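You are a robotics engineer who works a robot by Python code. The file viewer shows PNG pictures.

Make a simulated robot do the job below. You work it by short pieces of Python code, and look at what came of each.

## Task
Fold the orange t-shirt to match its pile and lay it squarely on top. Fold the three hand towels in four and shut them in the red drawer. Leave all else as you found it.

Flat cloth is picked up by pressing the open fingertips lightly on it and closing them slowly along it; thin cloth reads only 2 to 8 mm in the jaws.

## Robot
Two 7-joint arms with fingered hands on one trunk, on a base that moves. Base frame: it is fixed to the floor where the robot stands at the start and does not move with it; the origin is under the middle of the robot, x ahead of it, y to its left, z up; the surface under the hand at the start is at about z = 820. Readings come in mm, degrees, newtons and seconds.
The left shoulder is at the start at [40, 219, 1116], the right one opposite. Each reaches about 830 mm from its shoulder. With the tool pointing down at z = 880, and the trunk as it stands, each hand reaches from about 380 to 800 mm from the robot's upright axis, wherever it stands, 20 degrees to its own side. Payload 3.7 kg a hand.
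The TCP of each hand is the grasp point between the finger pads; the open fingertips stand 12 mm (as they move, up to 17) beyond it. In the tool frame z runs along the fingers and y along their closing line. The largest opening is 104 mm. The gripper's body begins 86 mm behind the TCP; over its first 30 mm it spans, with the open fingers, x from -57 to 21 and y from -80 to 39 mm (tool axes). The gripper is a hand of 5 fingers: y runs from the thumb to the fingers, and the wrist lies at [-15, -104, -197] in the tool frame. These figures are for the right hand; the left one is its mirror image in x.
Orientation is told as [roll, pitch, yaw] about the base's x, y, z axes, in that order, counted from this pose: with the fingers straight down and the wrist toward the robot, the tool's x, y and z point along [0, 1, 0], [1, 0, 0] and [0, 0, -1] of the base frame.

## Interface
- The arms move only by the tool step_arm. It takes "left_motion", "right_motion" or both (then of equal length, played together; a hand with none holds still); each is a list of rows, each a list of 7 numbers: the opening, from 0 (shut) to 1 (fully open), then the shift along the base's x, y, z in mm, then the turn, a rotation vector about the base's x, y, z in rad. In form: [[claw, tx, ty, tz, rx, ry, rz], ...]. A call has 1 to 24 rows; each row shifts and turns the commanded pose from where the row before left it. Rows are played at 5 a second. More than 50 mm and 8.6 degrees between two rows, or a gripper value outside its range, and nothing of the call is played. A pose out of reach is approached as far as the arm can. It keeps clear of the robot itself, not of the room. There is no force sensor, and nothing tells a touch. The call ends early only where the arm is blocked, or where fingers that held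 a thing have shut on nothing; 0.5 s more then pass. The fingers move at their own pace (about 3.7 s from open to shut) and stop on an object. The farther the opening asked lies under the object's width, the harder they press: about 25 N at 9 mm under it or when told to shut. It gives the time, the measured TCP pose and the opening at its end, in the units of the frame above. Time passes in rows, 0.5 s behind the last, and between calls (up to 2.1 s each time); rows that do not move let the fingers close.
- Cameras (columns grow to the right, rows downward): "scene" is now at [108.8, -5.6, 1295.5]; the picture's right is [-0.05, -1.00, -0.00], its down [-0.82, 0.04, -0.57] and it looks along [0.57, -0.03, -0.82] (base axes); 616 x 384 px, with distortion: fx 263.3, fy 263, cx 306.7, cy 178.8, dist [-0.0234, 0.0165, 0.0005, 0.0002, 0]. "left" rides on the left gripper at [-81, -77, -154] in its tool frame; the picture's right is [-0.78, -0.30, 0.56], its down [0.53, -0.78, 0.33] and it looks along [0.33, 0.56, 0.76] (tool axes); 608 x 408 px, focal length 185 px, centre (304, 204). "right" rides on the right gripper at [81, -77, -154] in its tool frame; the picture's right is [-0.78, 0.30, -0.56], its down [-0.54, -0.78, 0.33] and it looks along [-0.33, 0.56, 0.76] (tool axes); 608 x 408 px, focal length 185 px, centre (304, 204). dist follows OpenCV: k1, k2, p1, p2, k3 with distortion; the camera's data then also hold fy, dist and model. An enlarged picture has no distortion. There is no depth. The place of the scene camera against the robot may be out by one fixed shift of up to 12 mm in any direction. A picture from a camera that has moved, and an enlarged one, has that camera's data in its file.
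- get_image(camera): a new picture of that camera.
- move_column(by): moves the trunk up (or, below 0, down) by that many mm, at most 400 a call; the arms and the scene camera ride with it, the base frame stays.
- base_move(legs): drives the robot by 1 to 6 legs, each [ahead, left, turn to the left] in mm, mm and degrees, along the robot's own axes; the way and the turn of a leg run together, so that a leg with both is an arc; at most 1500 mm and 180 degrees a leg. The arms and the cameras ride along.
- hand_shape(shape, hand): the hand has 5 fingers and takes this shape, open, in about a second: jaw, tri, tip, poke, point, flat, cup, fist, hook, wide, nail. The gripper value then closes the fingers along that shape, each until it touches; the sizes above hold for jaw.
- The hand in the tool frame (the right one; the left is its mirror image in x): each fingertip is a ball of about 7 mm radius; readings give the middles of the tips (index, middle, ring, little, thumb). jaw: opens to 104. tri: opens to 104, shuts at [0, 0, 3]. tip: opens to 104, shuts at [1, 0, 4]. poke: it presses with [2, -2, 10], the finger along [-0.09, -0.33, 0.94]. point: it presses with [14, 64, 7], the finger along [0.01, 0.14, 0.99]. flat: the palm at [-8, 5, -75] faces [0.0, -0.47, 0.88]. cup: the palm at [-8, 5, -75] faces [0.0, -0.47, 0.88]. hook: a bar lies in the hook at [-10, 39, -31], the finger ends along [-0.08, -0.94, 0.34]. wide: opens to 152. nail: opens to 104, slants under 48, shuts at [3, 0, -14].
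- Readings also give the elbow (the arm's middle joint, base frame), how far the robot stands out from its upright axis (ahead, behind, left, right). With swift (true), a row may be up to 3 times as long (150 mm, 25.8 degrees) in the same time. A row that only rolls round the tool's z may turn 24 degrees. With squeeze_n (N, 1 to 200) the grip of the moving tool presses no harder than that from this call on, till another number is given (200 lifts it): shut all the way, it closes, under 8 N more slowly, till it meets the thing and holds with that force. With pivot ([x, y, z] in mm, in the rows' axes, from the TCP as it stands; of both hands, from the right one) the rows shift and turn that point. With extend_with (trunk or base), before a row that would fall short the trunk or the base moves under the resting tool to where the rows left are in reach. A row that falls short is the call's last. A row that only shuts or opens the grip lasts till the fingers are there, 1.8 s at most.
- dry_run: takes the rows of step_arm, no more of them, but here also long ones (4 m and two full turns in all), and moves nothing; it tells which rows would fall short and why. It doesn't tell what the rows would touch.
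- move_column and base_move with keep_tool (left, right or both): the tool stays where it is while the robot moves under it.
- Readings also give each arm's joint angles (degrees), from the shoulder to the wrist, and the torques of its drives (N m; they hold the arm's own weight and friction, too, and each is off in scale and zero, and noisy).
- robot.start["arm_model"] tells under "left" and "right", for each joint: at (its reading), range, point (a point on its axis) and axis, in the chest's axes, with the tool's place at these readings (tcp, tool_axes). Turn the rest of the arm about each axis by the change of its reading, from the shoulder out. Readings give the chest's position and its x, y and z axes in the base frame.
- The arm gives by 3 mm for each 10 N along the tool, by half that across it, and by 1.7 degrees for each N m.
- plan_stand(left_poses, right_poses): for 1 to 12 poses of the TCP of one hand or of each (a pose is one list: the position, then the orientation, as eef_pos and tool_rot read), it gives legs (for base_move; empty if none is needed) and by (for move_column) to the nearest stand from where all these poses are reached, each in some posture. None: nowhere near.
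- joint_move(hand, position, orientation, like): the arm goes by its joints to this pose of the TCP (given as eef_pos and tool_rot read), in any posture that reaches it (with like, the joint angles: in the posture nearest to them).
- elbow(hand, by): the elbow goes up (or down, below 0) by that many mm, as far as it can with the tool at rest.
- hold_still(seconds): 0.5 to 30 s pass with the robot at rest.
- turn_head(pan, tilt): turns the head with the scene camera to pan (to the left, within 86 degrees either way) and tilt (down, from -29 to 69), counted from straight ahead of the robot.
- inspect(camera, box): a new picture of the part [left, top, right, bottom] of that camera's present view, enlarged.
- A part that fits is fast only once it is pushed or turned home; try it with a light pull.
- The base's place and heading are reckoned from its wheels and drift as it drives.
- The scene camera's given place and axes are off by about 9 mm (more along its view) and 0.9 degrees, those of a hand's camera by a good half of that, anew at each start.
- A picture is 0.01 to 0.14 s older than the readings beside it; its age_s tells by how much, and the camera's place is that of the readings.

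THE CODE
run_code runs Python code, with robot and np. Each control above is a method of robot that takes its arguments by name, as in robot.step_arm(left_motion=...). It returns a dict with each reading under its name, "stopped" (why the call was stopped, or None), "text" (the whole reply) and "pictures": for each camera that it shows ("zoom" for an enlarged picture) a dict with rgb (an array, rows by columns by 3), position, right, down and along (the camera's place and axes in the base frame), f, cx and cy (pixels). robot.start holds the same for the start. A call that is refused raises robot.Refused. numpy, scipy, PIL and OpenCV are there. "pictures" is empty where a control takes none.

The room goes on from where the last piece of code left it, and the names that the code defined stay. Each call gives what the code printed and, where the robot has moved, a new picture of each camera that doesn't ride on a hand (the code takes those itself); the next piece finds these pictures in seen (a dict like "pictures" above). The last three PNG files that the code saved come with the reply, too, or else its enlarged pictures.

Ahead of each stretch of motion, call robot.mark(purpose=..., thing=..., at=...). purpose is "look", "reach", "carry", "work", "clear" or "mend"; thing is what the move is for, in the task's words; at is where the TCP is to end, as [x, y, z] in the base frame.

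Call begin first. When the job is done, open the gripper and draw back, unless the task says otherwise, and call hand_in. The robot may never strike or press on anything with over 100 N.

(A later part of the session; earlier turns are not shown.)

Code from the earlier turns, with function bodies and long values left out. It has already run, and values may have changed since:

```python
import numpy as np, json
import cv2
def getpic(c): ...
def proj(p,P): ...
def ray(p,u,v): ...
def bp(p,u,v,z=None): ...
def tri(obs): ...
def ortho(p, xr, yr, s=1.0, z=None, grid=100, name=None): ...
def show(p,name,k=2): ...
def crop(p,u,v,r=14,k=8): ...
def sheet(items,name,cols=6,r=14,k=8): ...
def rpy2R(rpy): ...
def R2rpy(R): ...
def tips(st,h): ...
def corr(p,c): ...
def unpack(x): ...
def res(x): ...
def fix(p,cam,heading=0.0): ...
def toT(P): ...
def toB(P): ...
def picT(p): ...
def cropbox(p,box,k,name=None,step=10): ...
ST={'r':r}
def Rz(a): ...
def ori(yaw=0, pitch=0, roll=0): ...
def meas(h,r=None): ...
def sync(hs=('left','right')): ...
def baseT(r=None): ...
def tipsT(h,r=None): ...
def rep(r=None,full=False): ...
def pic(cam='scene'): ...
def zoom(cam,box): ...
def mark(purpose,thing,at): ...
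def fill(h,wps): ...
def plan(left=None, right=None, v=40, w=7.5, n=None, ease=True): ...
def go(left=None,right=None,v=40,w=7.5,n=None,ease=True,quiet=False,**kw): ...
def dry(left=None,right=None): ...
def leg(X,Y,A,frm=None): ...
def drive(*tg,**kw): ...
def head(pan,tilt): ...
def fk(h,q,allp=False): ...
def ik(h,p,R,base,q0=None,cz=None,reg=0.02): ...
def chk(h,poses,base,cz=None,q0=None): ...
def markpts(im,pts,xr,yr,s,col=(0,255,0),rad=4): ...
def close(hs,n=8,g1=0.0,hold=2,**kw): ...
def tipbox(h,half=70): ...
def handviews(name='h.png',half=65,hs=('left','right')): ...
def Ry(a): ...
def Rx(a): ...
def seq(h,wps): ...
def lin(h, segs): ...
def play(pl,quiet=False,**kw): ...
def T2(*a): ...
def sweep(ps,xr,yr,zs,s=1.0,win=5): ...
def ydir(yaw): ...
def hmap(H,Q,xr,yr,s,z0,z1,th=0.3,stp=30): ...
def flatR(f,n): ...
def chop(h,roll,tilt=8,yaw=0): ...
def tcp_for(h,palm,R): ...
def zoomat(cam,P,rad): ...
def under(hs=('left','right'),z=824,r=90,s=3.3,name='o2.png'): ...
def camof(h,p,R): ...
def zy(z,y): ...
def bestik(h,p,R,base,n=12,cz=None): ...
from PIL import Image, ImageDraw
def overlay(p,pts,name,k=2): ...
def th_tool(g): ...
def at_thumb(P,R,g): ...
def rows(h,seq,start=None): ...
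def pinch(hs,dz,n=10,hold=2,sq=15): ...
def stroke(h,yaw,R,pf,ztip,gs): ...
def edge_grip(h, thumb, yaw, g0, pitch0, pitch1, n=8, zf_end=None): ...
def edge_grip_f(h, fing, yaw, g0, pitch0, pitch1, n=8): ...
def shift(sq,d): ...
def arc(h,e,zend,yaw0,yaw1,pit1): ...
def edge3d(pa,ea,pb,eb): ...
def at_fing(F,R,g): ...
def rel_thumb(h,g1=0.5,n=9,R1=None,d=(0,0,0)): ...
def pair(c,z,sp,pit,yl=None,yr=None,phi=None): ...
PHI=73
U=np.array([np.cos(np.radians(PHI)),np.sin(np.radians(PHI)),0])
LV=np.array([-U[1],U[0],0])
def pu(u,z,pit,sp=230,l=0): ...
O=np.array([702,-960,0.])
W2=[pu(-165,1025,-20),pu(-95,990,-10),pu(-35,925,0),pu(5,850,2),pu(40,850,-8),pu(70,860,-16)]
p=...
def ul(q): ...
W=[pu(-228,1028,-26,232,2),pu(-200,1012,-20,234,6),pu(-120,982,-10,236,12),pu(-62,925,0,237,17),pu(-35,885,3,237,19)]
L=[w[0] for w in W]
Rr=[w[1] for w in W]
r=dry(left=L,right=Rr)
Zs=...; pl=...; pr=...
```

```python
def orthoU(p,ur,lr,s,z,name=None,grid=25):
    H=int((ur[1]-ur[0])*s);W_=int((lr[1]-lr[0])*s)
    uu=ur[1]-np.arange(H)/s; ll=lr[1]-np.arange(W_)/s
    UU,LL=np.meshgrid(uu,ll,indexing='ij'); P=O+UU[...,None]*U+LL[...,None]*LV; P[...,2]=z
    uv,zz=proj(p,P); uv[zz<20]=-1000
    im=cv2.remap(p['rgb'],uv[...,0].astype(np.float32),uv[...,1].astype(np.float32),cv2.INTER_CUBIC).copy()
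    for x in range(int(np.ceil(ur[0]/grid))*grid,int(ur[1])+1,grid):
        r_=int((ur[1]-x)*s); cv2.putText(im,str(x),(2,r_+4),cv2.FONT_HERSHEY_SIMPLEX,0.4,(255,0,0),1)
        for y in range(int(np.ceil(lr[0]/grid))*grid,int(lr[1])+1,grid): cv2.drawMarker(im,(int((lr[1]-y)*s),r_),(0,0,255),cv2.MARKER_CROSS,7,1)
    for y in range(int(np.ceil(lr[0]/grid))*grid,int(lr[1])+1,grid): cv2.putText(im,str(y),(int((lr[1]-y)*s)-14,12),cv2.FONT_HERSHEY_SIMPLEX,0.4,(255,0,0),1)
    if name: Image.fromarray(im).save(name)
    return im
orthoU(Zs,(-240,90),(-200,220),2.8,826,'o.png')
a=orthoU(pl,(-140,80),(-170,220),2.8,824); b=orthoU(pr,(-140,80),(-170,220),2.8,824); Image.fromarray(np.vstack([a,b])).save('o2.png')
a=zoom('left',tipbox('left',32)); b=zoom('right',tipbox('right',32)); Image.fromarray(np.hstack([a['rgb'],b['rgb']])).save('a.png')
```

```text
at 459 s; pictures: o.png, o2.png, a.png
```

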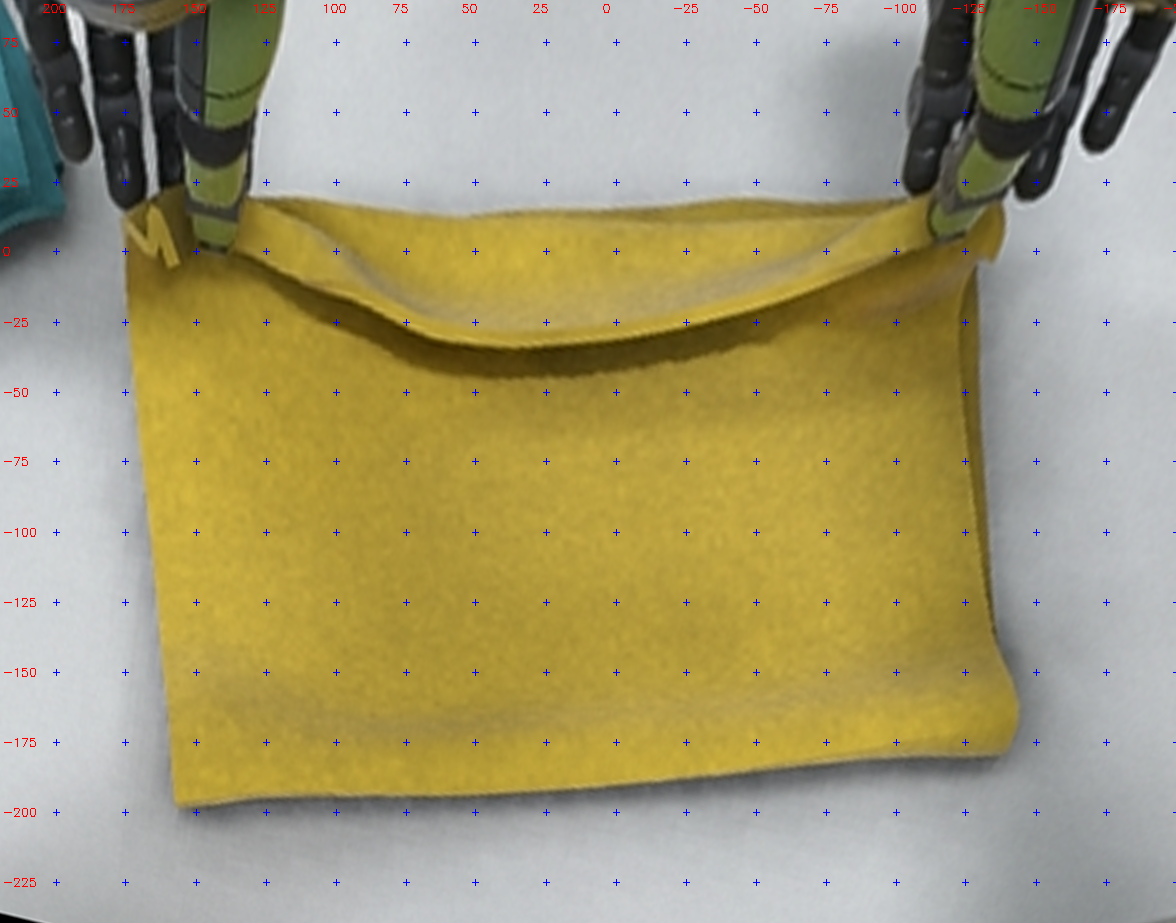

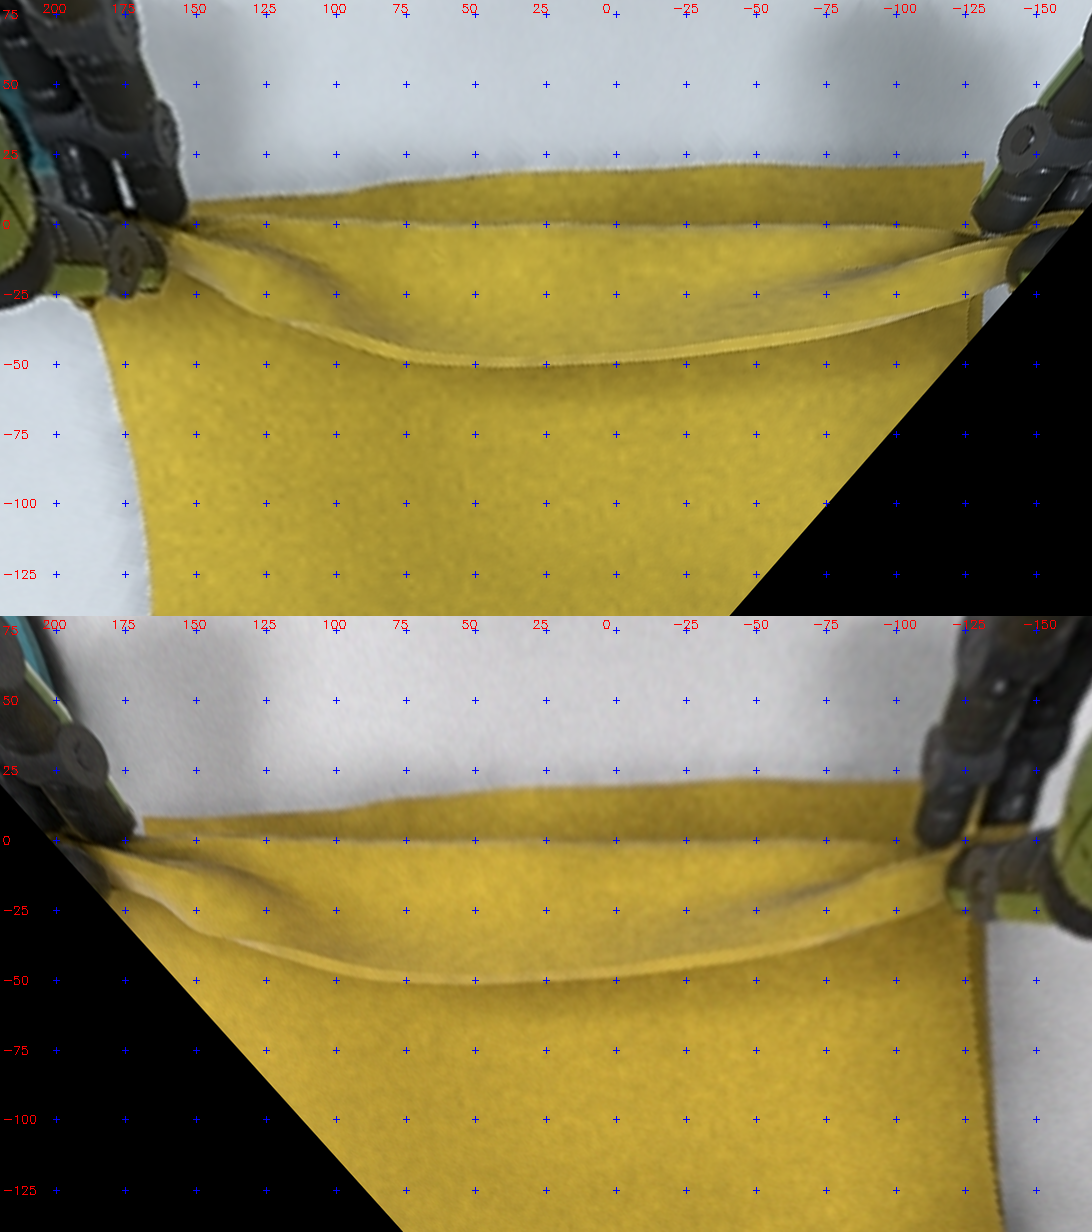

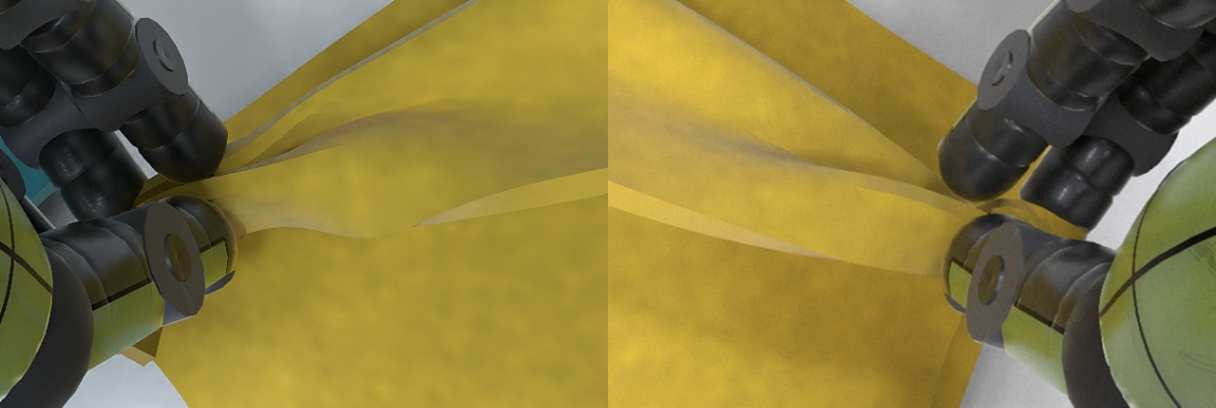

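```python
def P_(u,l,z): q=O+U*u+LV*l; q[2]=z; return q
Lw=[(P_(-27,135,852),ori(PHI,2),0)]; Rw=[(P_(-17,-102,850),ori(PHI,2),0)]
mark('work','yellow hand towel',Lw[0][0])
go(left=Lw,right=Rw,v=14,quiet=True)
mark('clear','yellow hand towel',P_(-22,135,862))
play({'left':lin('left',[(P_(-22,135,858),ori(PHI,0),0.8,14)]),'right':lin('right',[(P_(-12,-102,856),ori(PHI,0),0.8,14)])})
Zs=zoomat('scene',(670,-1030,840),200); show(Zs,'s.png',2)
handviews(half=130)
```

```text
t 464.0 stopped: None base [  375.56 -1533.29    59.3 ] chest z 1231.1
  left T [ 565.9 -940.6  856.6] rpy [-0.1  0.1 73. ] err [-0.6  1.  -1.4] w 85.3 tipz [852.8 852.6 855.9 871.5 853.8] elb [  259. -1079.  1186.]
  right T [  794.  -1000.    854.9] rpy [-0.1  0.2 72.9] err [-2.1  1.3 -1.1] w 84.4 tipz [851.8 850.9 854.5 870.  852.3] elb [  735. -1398.  1054.]
at 464 s; pictures: scene, s.png, h.png
```

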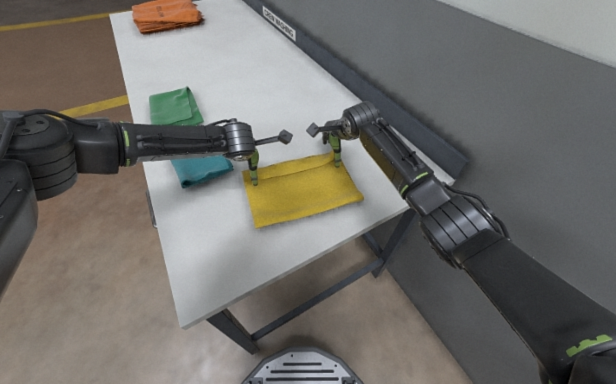

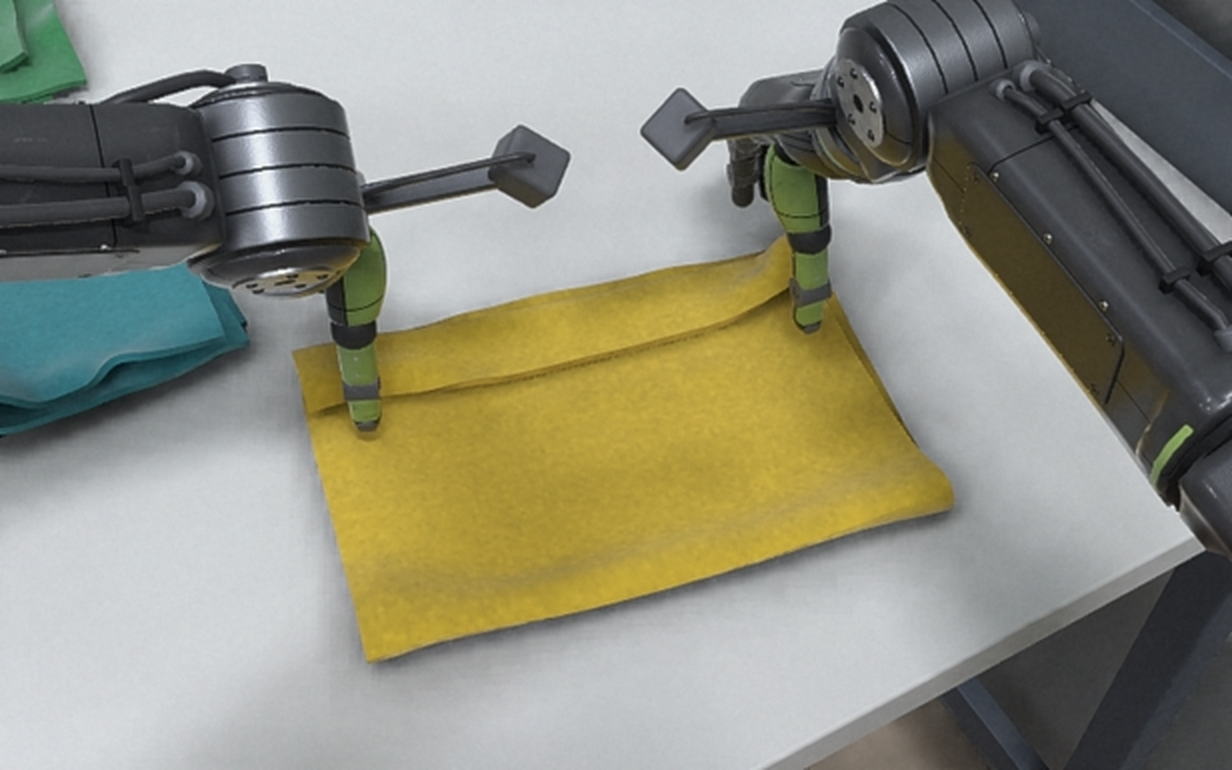

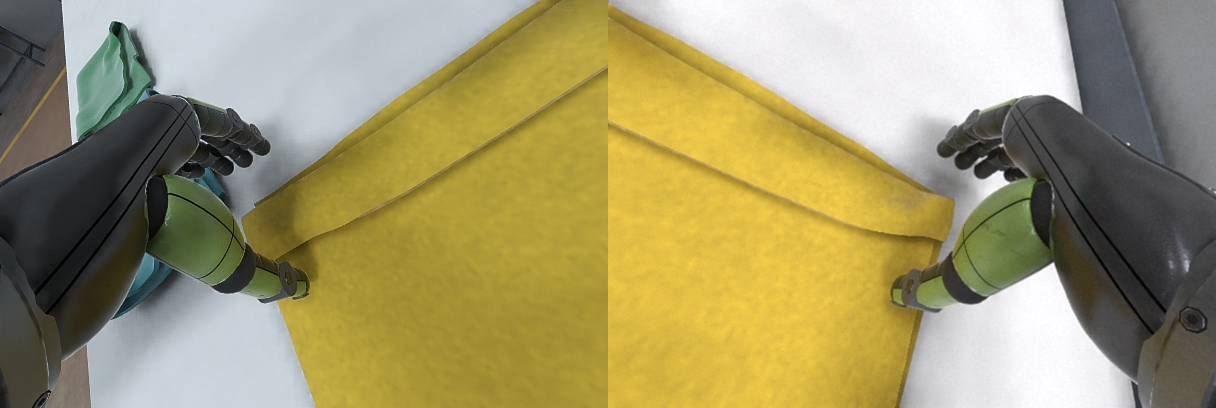

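```python
pl=pic('left'); pr=pic('right')
a=orthoU(pl,(-120,70),(-170,220),2.8,838); b=orthoU(pr,(-120,70),(-170,220),2.8,838); Image.fromarray(np.vstack([a,b])).save('o2.png')
Za=zoomat('right',P_(-20,130,835),70); Zb=zoomat('left',P_(-10,-110,835),70)
Zc=zoomat('left',P_(-25,145,835),55); Zd=zoomat('right',P_(-15,-110,835),55)
Image.fromarray(np.vstack([np.hstack([Za['rgb'],Zb['rgb']]),np.hstack([Zc['rgb'],Zd['rgb']])])).save('a.png')
Ze=zoomat('scene',P_(-25,150,835),55); Zf=zoomat('scene',P_(-10,-110,835),55); Image.fromarray(np.hstack([Ze['rgb'],Zf['rgb']])).save('b.png')
for h in ('left','right'): print([ul(t) for t in tipsT(h)])
```

```text
[array([ 27., 130., 853.]), array([ 28., 147., 853.]), array([ 28., 164., 856.]), array([ 29., 178., 872.]), array([-71., 136., 854.])]
[array([ 38., -94., 852.]), array([  38., -110.,  851.]), array([  37., -127.,  854.]), array([  39., -143.,  870.]), array([-61., -99., 852.])]
at 464 s; pictures: o2.png, a.png, b.png
```

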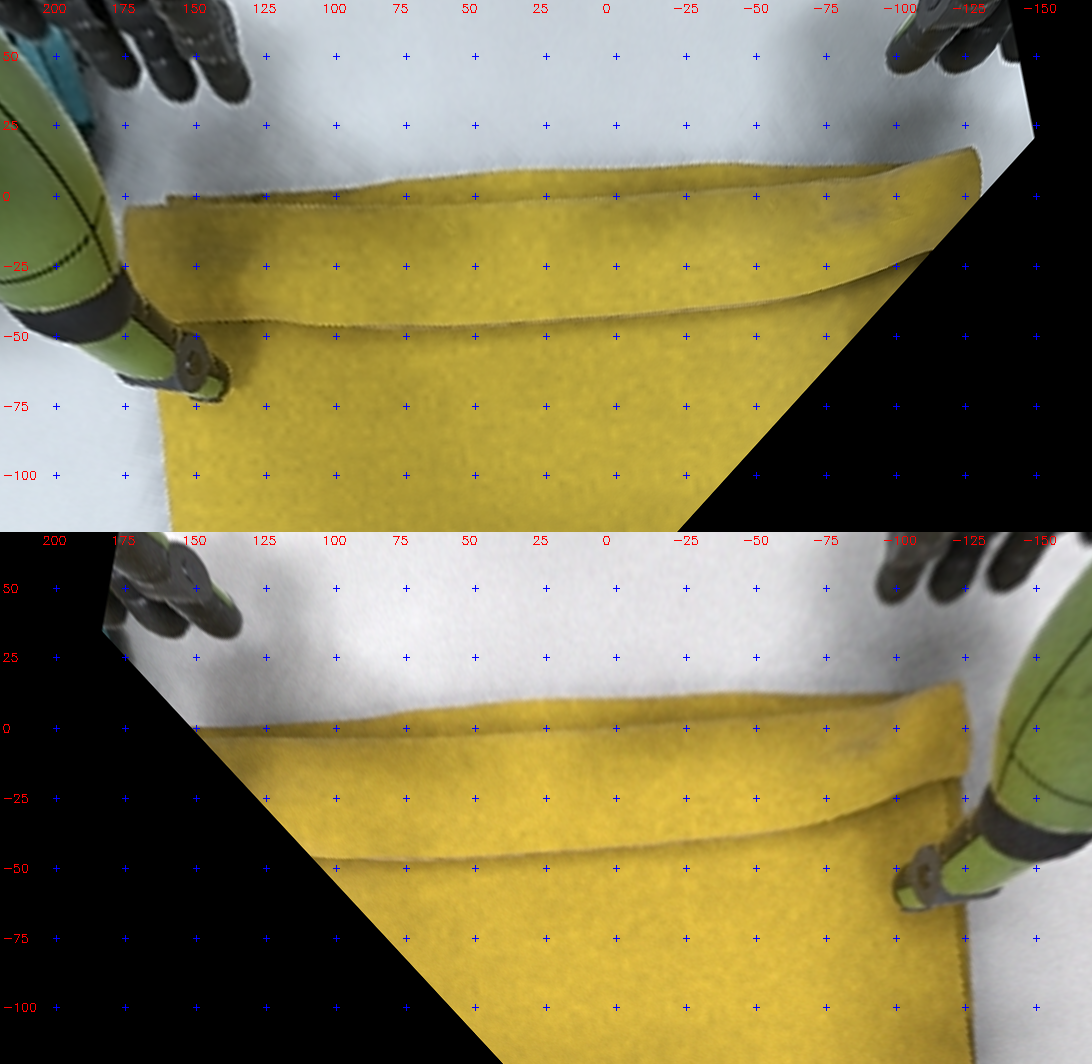

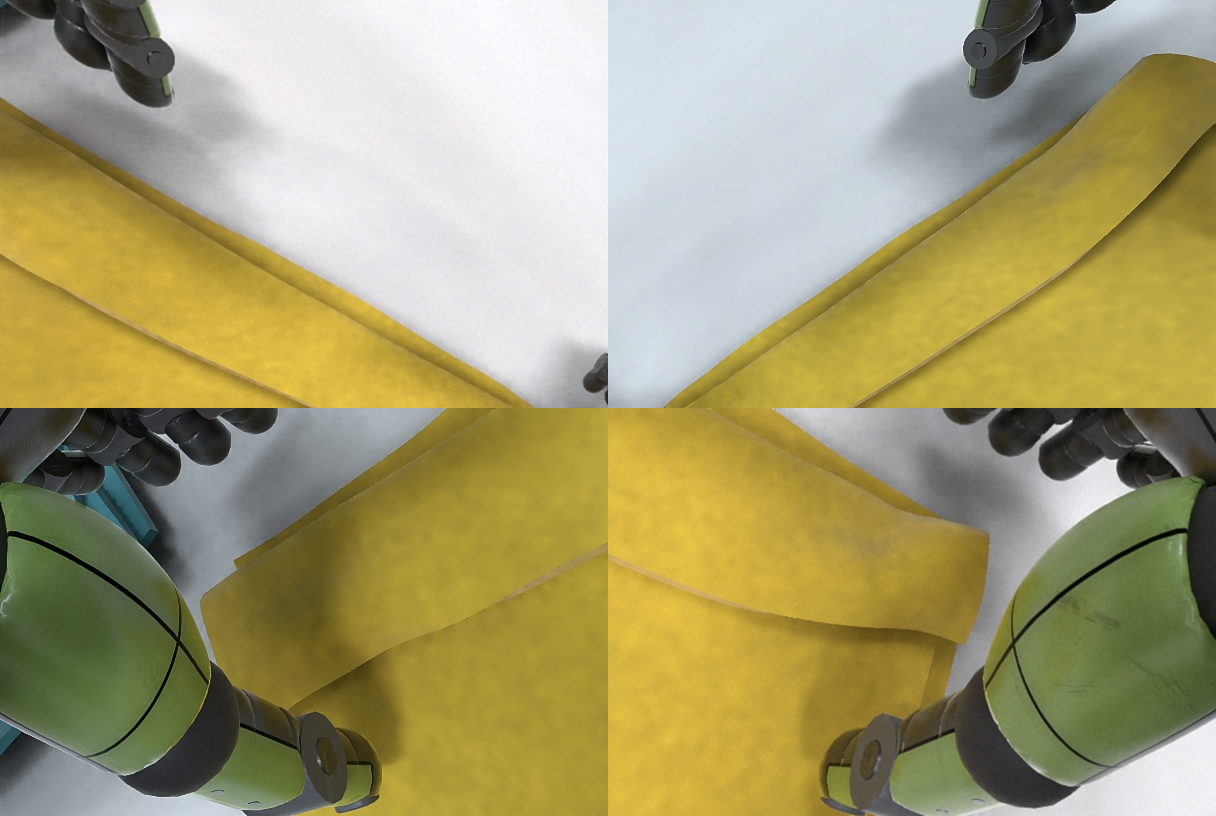

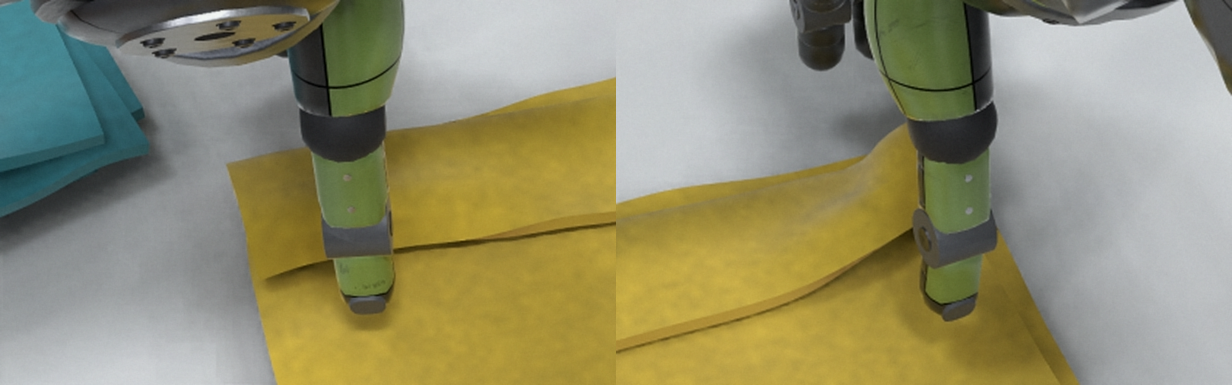

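```python
def thp(u,l,z,pit,g,yaw=None):
    R=ori(PHI if yaw is None else yaw,pit); return (at_thumb(P_(u,l,z),R,g),R,g)
L=[thp(-62,140,842,-16,0.7),thp(-48,140,840.5,-20,0.62),thp(-34,140,841,-22,0.55)]
Rr=[thp(-52,-104,840,-16,0.7),thp(-36,-104,838.5,-20,0.62),thp(-20,-104,839,-22,0.55)]
r=dry(left=L,right=Rr)
if r['text'].startswith('every row'):
    mark('mend','yellow hand towel',L[-1][0])
    play({'left':lin('left',[(*w,n) for w,n in zip(L,(3,2,2))]),'right':lin('right',[(*w,n) for w,n in zip(Rr,(3,2,2))])})
    Zs=zoomat('scene',(670,-1000,840),160); show(Zs,'s.png',2)
    handviews(half=65)
```

```text
every row is in reach
left fingertips at the last pose, as now bent (base frame): [[816.0, -671.0, 871.0], [798.0, -670.0, 872.0], [782.0, -671.0, 875.0], [767.0, -676.0, 890.0], [809.0, -762.0, 835.0]]
right fingertips at the last pose, as now bent (base frame): [[1045.0, -656.0, 870.0], [1062.0, -656.0, 870.0], [1079.0, -657.0, 873.0], [1094.0, -662.0, 888.0], [1051.0, -748.0, 834.0]]
t 465.9 stopped: None base [  375.56 -1533.29    59.3 ] chest z 1227.7
  left T [ 567.7 -918.9  857.1] rpy [  0.  -21.9  72.9] err [ 0.   1.5 -0.9] w 53.8 tipz [866.3 866.5 870.2 881.4 841.9] elb [  256. -1081.  1165.]
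  right T [ 803.2 -976.5  855.5] rpy [  0.1 -21.7  72.9] err [-1.9  1.8 -0.5] w 57.4 tipz [865.5 864.7 868.1 880.5 839.9] elb [  732. -1438.  1009.]
at 466 s; pictures: scene, s.png, h.png
```

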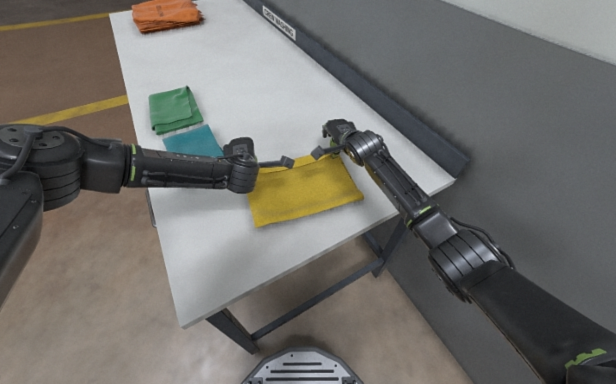

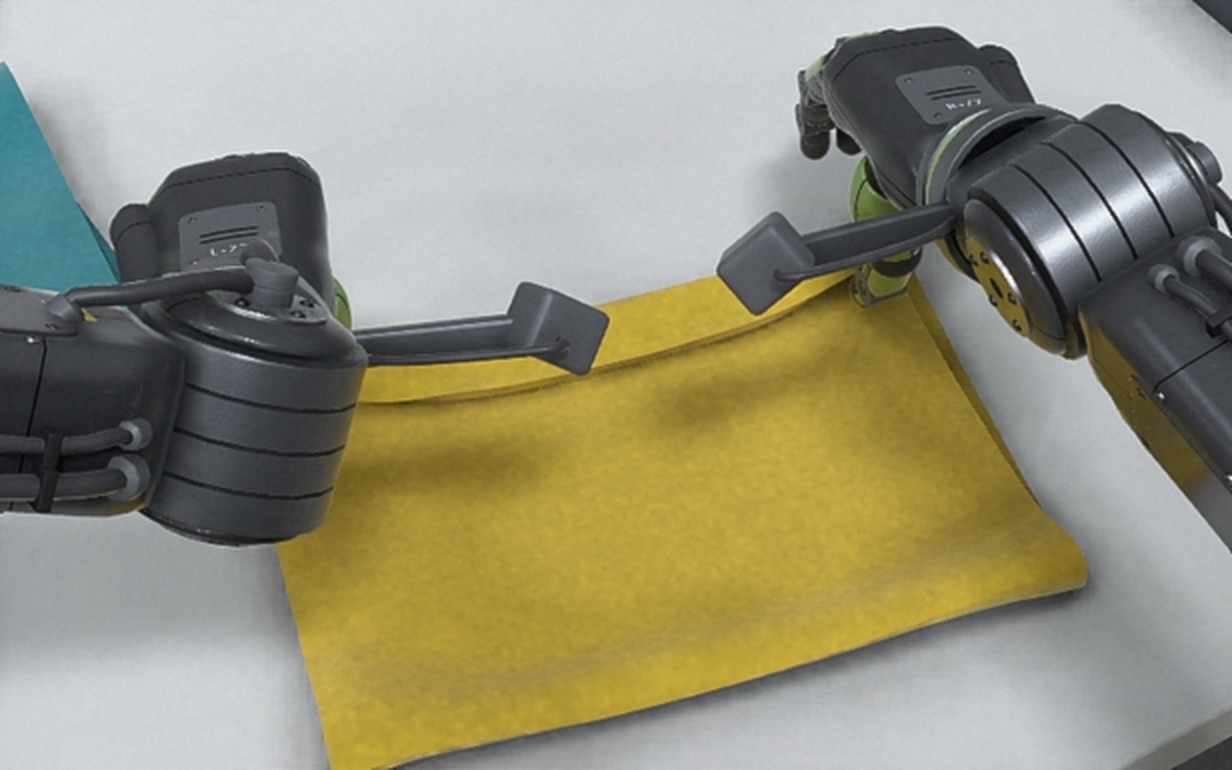

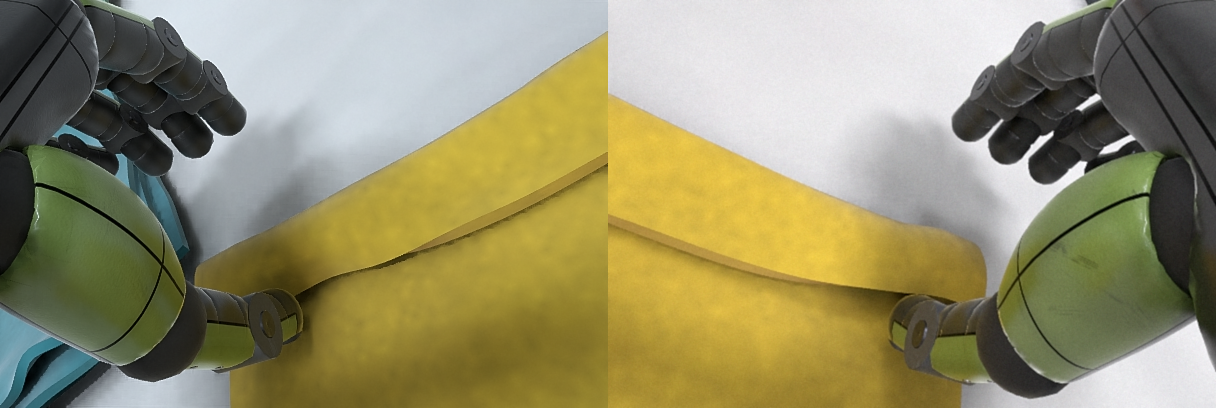

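```python
Za=zoomat('right',P_(-25,140,842),45); Zb=zoomat('left',P_(-12,-104,842),45)
Zc=zoomat('left',P_(-25,140,842),38); Zd=zoomat('right',P_(-12,-104,842),38)
Image.fromarray(np.vstack([np.hstack([Za['rgb'],Zb['rgb']]),np.hstack([Zc['rgb'],Zd['rgb']])])).save('a.png')
pl=pic('left'); pr=pic('right')
a=orthoU(pl,(-120,70),(-170,220),2.8,840); b=orthoU(pr,(-120,70),(-170,220),2.8,840); Image.fromarray(np.vstack([a,b])).save('o2.png')
```

```text
at 466 s; pictures: a.png, o2.png
```

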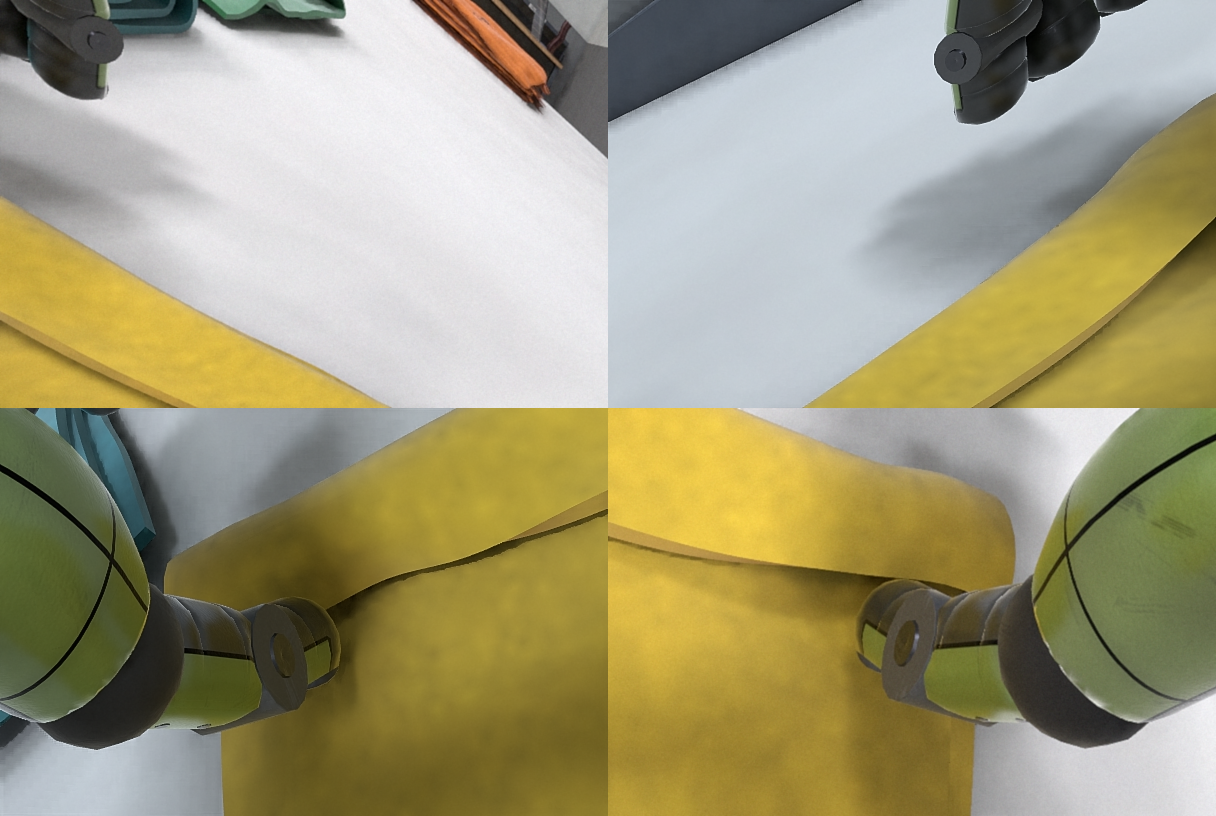

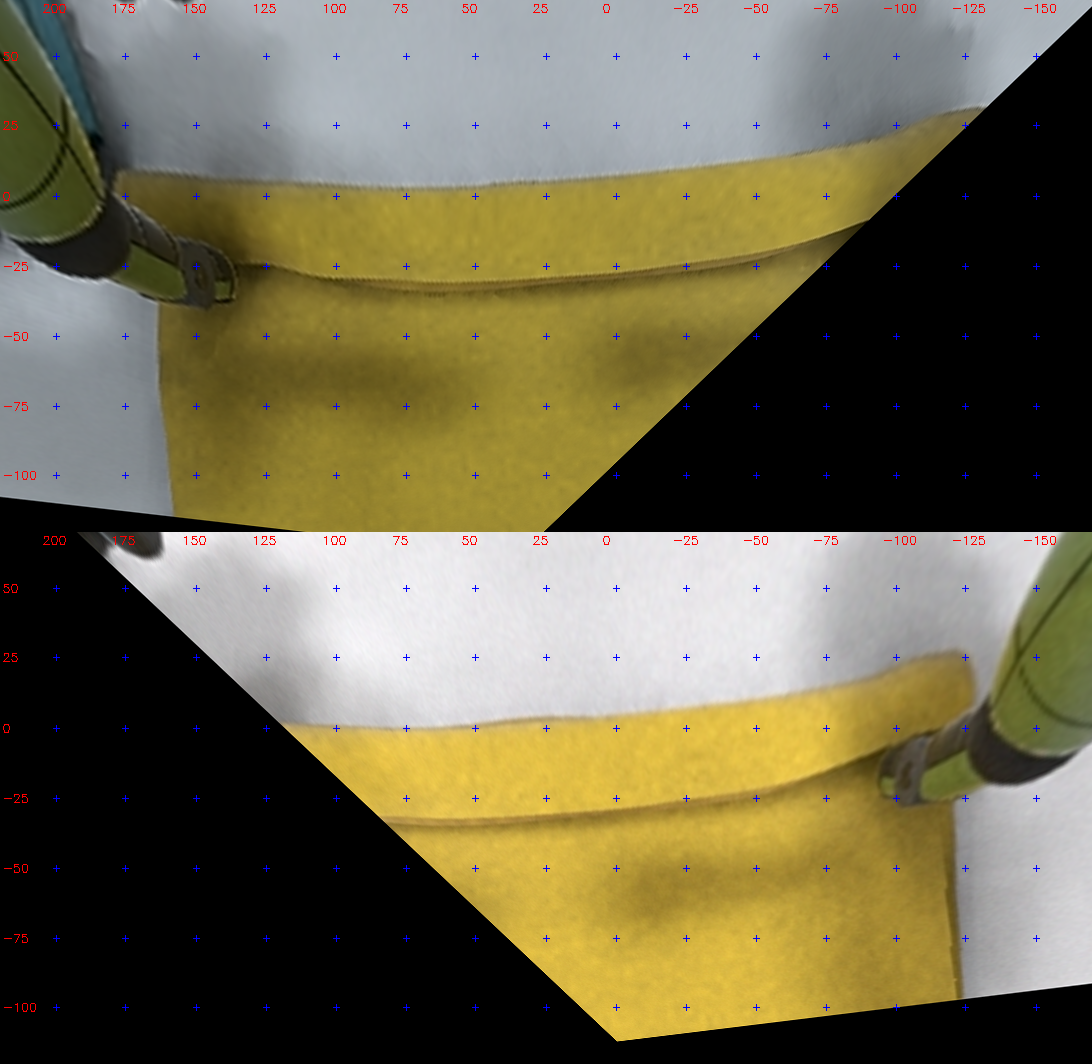

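```python
L=[thp(-22,140,844,-22,0.5),thp(-10,140,850,-22,0.45)]
Rr=[thp(-8,-104,842,-22,0.5),thp(4,-104,848,-22,0.45)]
mark('mend','yellow hand towel',L[-1][0])
play({'left':lin('left',[(*w,2) for w in L]),'right':lin('right',[(*w,2) for w in Rr])})
Zs=zoomat('scene',(670,-1000,840),160); show(Zs,'s.png',2)
handviews(half=65)
pl=pic('left'); pr=pic('right')
a=orthoU(pl,(-120,90),(-170,220),2.8,832); b=orthoU(pr,(-120,90),(-170,220),2.8,832); Image.fromarray(np.vstack([a,b])).save('o2.png')
```

```text
t 467.6 stopped: None base [  375.56 -1533.29    59.3 ] chest z 1227.7
  left T [ 573.7 -900.8  864.5] rpy [  0.  -21.8  72.9] err [ 0.4  1.3 -0.5] w 46.8 tipz [871.8 871.9 876.  887.8 849.5] elb [  261. -1082.  1168.]
  right T [ 808.7 -958.4  862.1] rpy [ -0.  -22.1  72.9] err [-2.1  1.5 -0.9] w 45.8 tipz [869.5 870.  873.5 885.6 847.7] elb [  729. -1419.  1023.]
at 468 s; pictures: scene, s.png, h.png, o2.png
```

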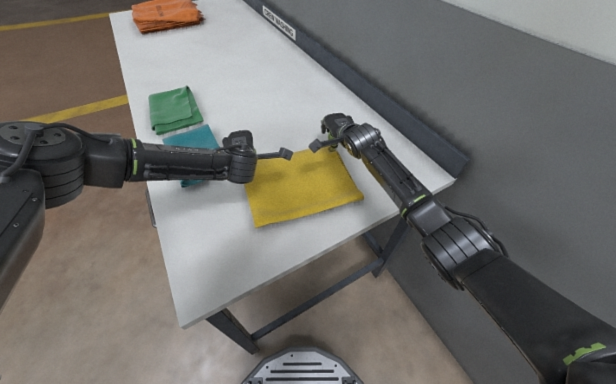

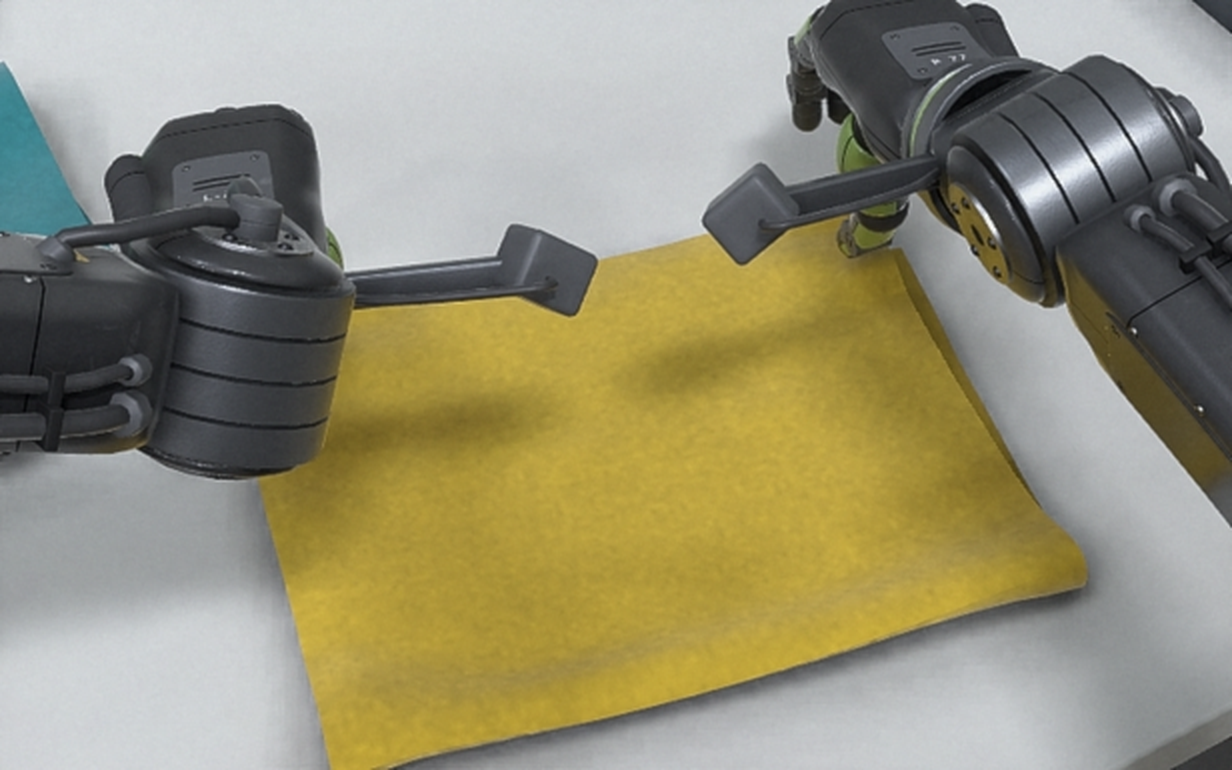

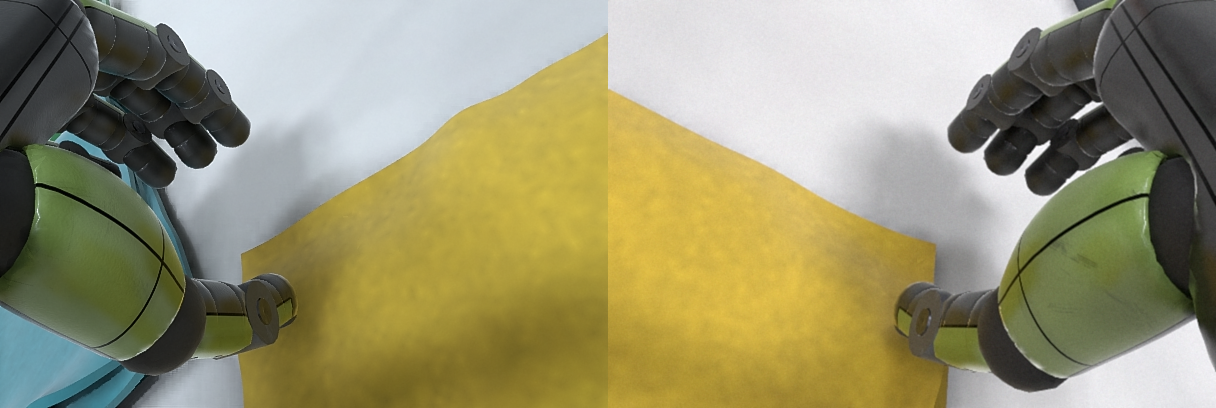

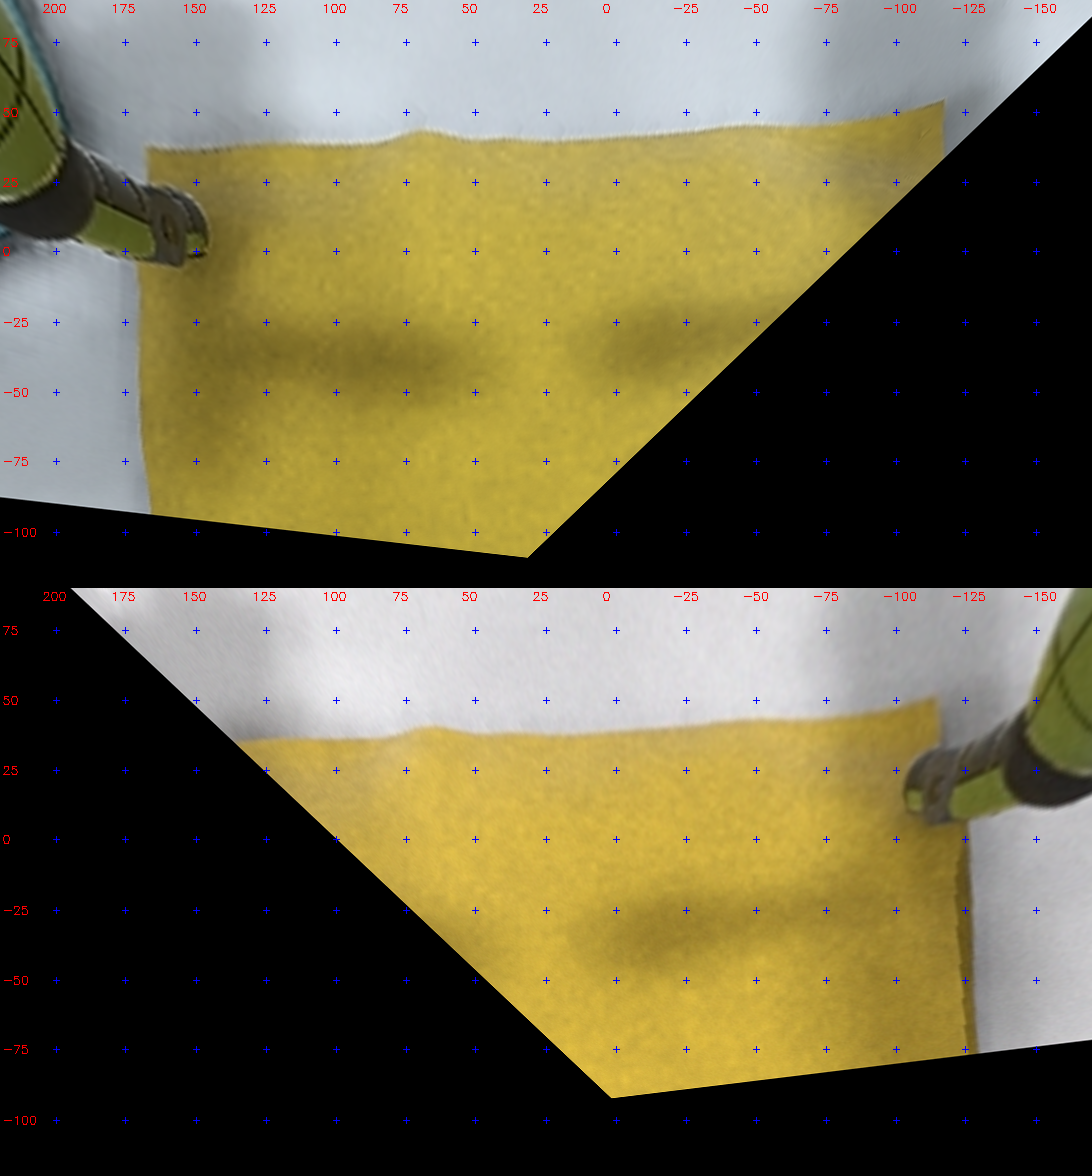

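```python
a=orthoU(pl,(-60,100),(-170,220),2.8,824); b=orthoU(pr,(-60,100),(-170,220),2.8,824); Image.fromarray(np.vstack([a,b])).save('o2.png')
for lr_,yw in ((-85,PHI),(-85,PHI-15),(-70,PHI-10)):
    s_,c_=edge_grip_f('right',P_(63,lr_,826),yw,0.3,3,3,n=6)
    dry(right=[s_,c_[-1]])
s_,c_=edge_grip_f('left',P_(54,135,829),PHI,0.3,3,3,n=6); dry(left=[s_,c_[-1]])
print(ST['r']['trunk travel left (down, up)'])
```

```text
right hand would fall short: row 1, 2 (row 1: the arm is stretched; short by 11.0 mm and 7.0 degrees; the last pose is in reach with the trunk moved by -50.0 mm; with extend_with the robot looks for a place from which the rows are in reach)
right fingertips at the last pose, as now bent (base frame): [[1026.0, -657.0, 830.0], [1043.0, -656.0, 830.0], [1059.0, -656.0, 834.0], [1075.0, -653.0, 846.0], [1032.0, -718.0, 835.0]]
right hand would fall short: row 1, 2 (row 1: the arm is stretched; short by 11.0 mm and 7.0 degrees; the last pose is in reach with the trunk moved by -50.0 mm; with extend_with the robot looks for a place from which the rows are in reach)
right fingertips at the last pose, as now bent (base frame): [[1025.0, -655.0, 830.0], [1042.0, -659.0, 830.0], [1057.0, -663.0, 834.0], [1074.0, -665.0, 846.0], [1015.0, -716.0, 835.0]]
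right hand would fall short: row 1, 2 (row 1: the arm is stretched; short by 13.0 mm and 7.0 degrees; the last pose is in reach with the trunk moved by -50.0 mm; with extend_with the robot looks for a place from which the rows are in reach)
right fingertips at the last pose, as now bent (base frame): [[1011.0, -656.0, 830.0], [1028.0, -658.0, 830.0], [1043.0, -661.0, 834.0], [1060.0, -661.0, 846.0], [1006.0, -717.0, 835.0]]
every row is in reach
left fingertips at the last pose, as now bent (base frame): [[820.0, -666.0, 833.0], [803.0, -665.0, 833.0], [786.0, -665.0, 837.0], [771.0, -663.0, 849.0], [814.0, -728.0, 837.0]]
[-466.0, 6.0]
at 468 s; pictures: scene, o2.png
```

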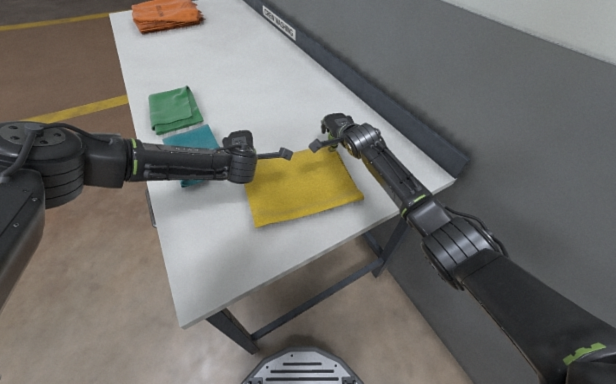

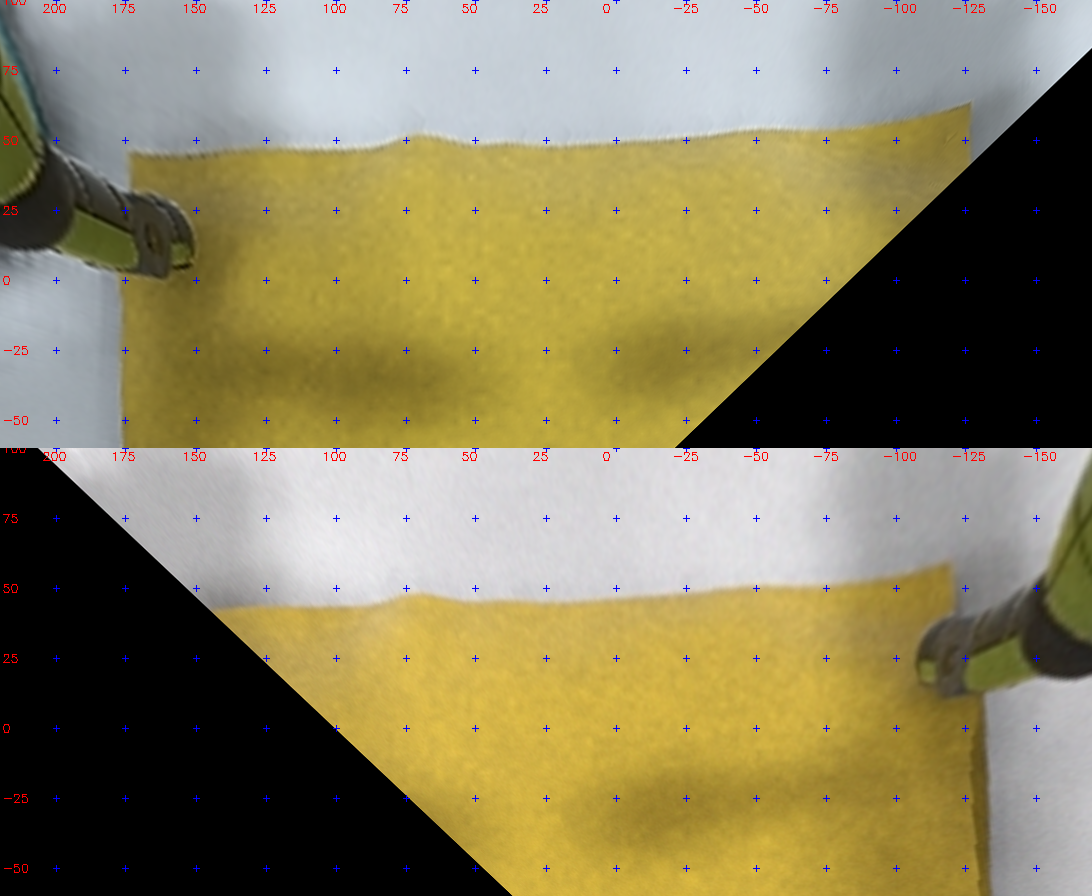

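```python
sl_,cl_=edge_grip_f('left',P_(54,133,828.5),PHI+1,0.33,4,2,n=7)
sr_,cr_=edge_grip_f('right',P_(61,-86,826.5),PHI+3,0.32,4,2,n=7)
mark('mend','yellow hand towel',sl_[0])
ST['r']=robot.move_column(by=-75,keep_tool='both'); sync(); rep()
r=dry(left=[(sl_[0]+[0,0,18],sl_[1],sl_[2]),sl_,cl_[-1]],right=[(sr_[0]+[0,0,18],sr_[1],sr_[2]),sr_,cr_[-1]])
if r['text'].startswith('every row'):
    play({'left':lin('left',[(sl_[0]+[0,0,20],sl_[1],sl_[2],4),(sl_[0]+[0,0,6],None,None,1),(sl_[0],None,None,2)]),
          'right':lin('right',[(sr_[0]+[0,0,20],sr_[1],sr_[2],4),(sr_[0]+[0,0,6],None,None,1),(sr_[0],None,None,2)])})
    handviews(half=50)
    for h in ('left','right'): print([ul(t) for t in tipsT(h)])
```

```text
t 469.4 stopped: None base [  375.56 -1533.29    59.3 ] chest z 1155.5
  left T [ 573.  -900.5  864.7] rpy [  0.1 -21.9  73. ] err [0. 0. 0.] w 46.7 tipz [872.1 872.2 876.3 888.1 849.7] elb [  245. -1074.  1140.]
  right T [ 808.3 -958.2  862.8] rpy [  0.1 -22.1  72.9] err [0. 0. 0.] w 45.8 tipz [870.2 870.6 874.2 886.2 848.4] elb [  749. -1419.   967.]
right hand would fall short: row 2 (row 2: the arm is stretched; short by 13.0 mm and 0.0 degrees; another posture of the arm reaches the last pose; with extend_with the robot looks for a place from which the rows are in reach)
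left fingertips at the last pose, as now bent (base frame): [[823.0, -670.0, 833.0], [806.0, -670.0, 833.0], [789.0, -670.0, 837.0], [774.0, -668.0, 849.0], [818.0, -732.0, 836.0]]
right fingertips at the last pose, as now bent (base frame): [[1030.0, -662.0, 831.0], [1047.0, -661.0, 831.0], [1063.0, -660.0, 835.0], [1079.0, -656.0, 847.0], [1039.0, -723.0, 835.0]]
at 469 s; pictures: scene
```

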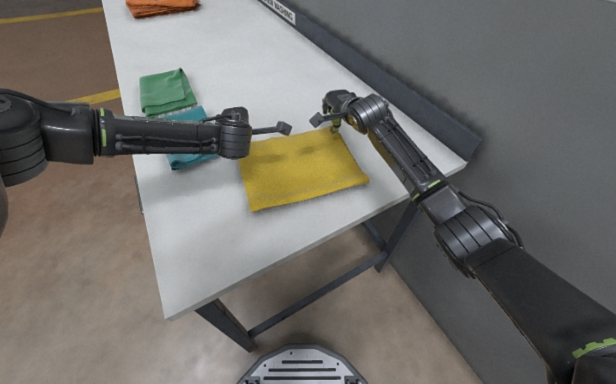

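```python
drive((420,-1518,59.3),keep_tool='both')
r=dry(left=[(sl_[0]+[0,0,18],sl_[1],sl_[2]),sl_,cl_[-1]],right=[(sr_[0]+[0,0,18],sr_[1],sr_[2]),sr_,cr_[-1]])
pl=pic('left'); pr=pic('right')
a=orthoU(pl,(-60,100),(-170,220),2.8,824); b=orthoU(pr,(-60,100),(-170,220),2.8,824); Image.fromarray(np.vstack([a,b])).save('o2.png')
```

```text
t 471.2 stopped: None base [  418.49 -1515.65    59.5 ] chest z 1155.5
  left T [ 572.  -899.7  864.2] rpy [  0. -22.  73.] err [0. 0. 0.] w 46.7 tipz [871.6 871.7 875.8 887.6 849.1] elb [  246. -1055.  1142.]
  right T [ 808.2 -958.3  862.6] rpy [ -0.1 -22.1  73. ] err [0. 0. 0.] w 45.8 tipz [870.  870.5 874.1 886.1 848.2] elb [  782. -1415.   945.]
every row is in reach
left fingertips at the last pose, as now bent (base frame): [[824.0, -670.0, 834.0], [807.0, -669.0, 834.0], [790.0, -669.0, 838.0], [775.0, -668.0, 850.0], [819.0, -732.0, 837.0]]
right fingertips at the last pose, as now bent (base frame): [[1031.0, -662.0, 831.0], [1048.0, -660.0, 831.0], [1064.0, -659.0, 835.0], [1080.0, -656.0, 847.0], [1040.0, -722.0, 835.0]]
at 471 s; pictures: scene, o2.png
```

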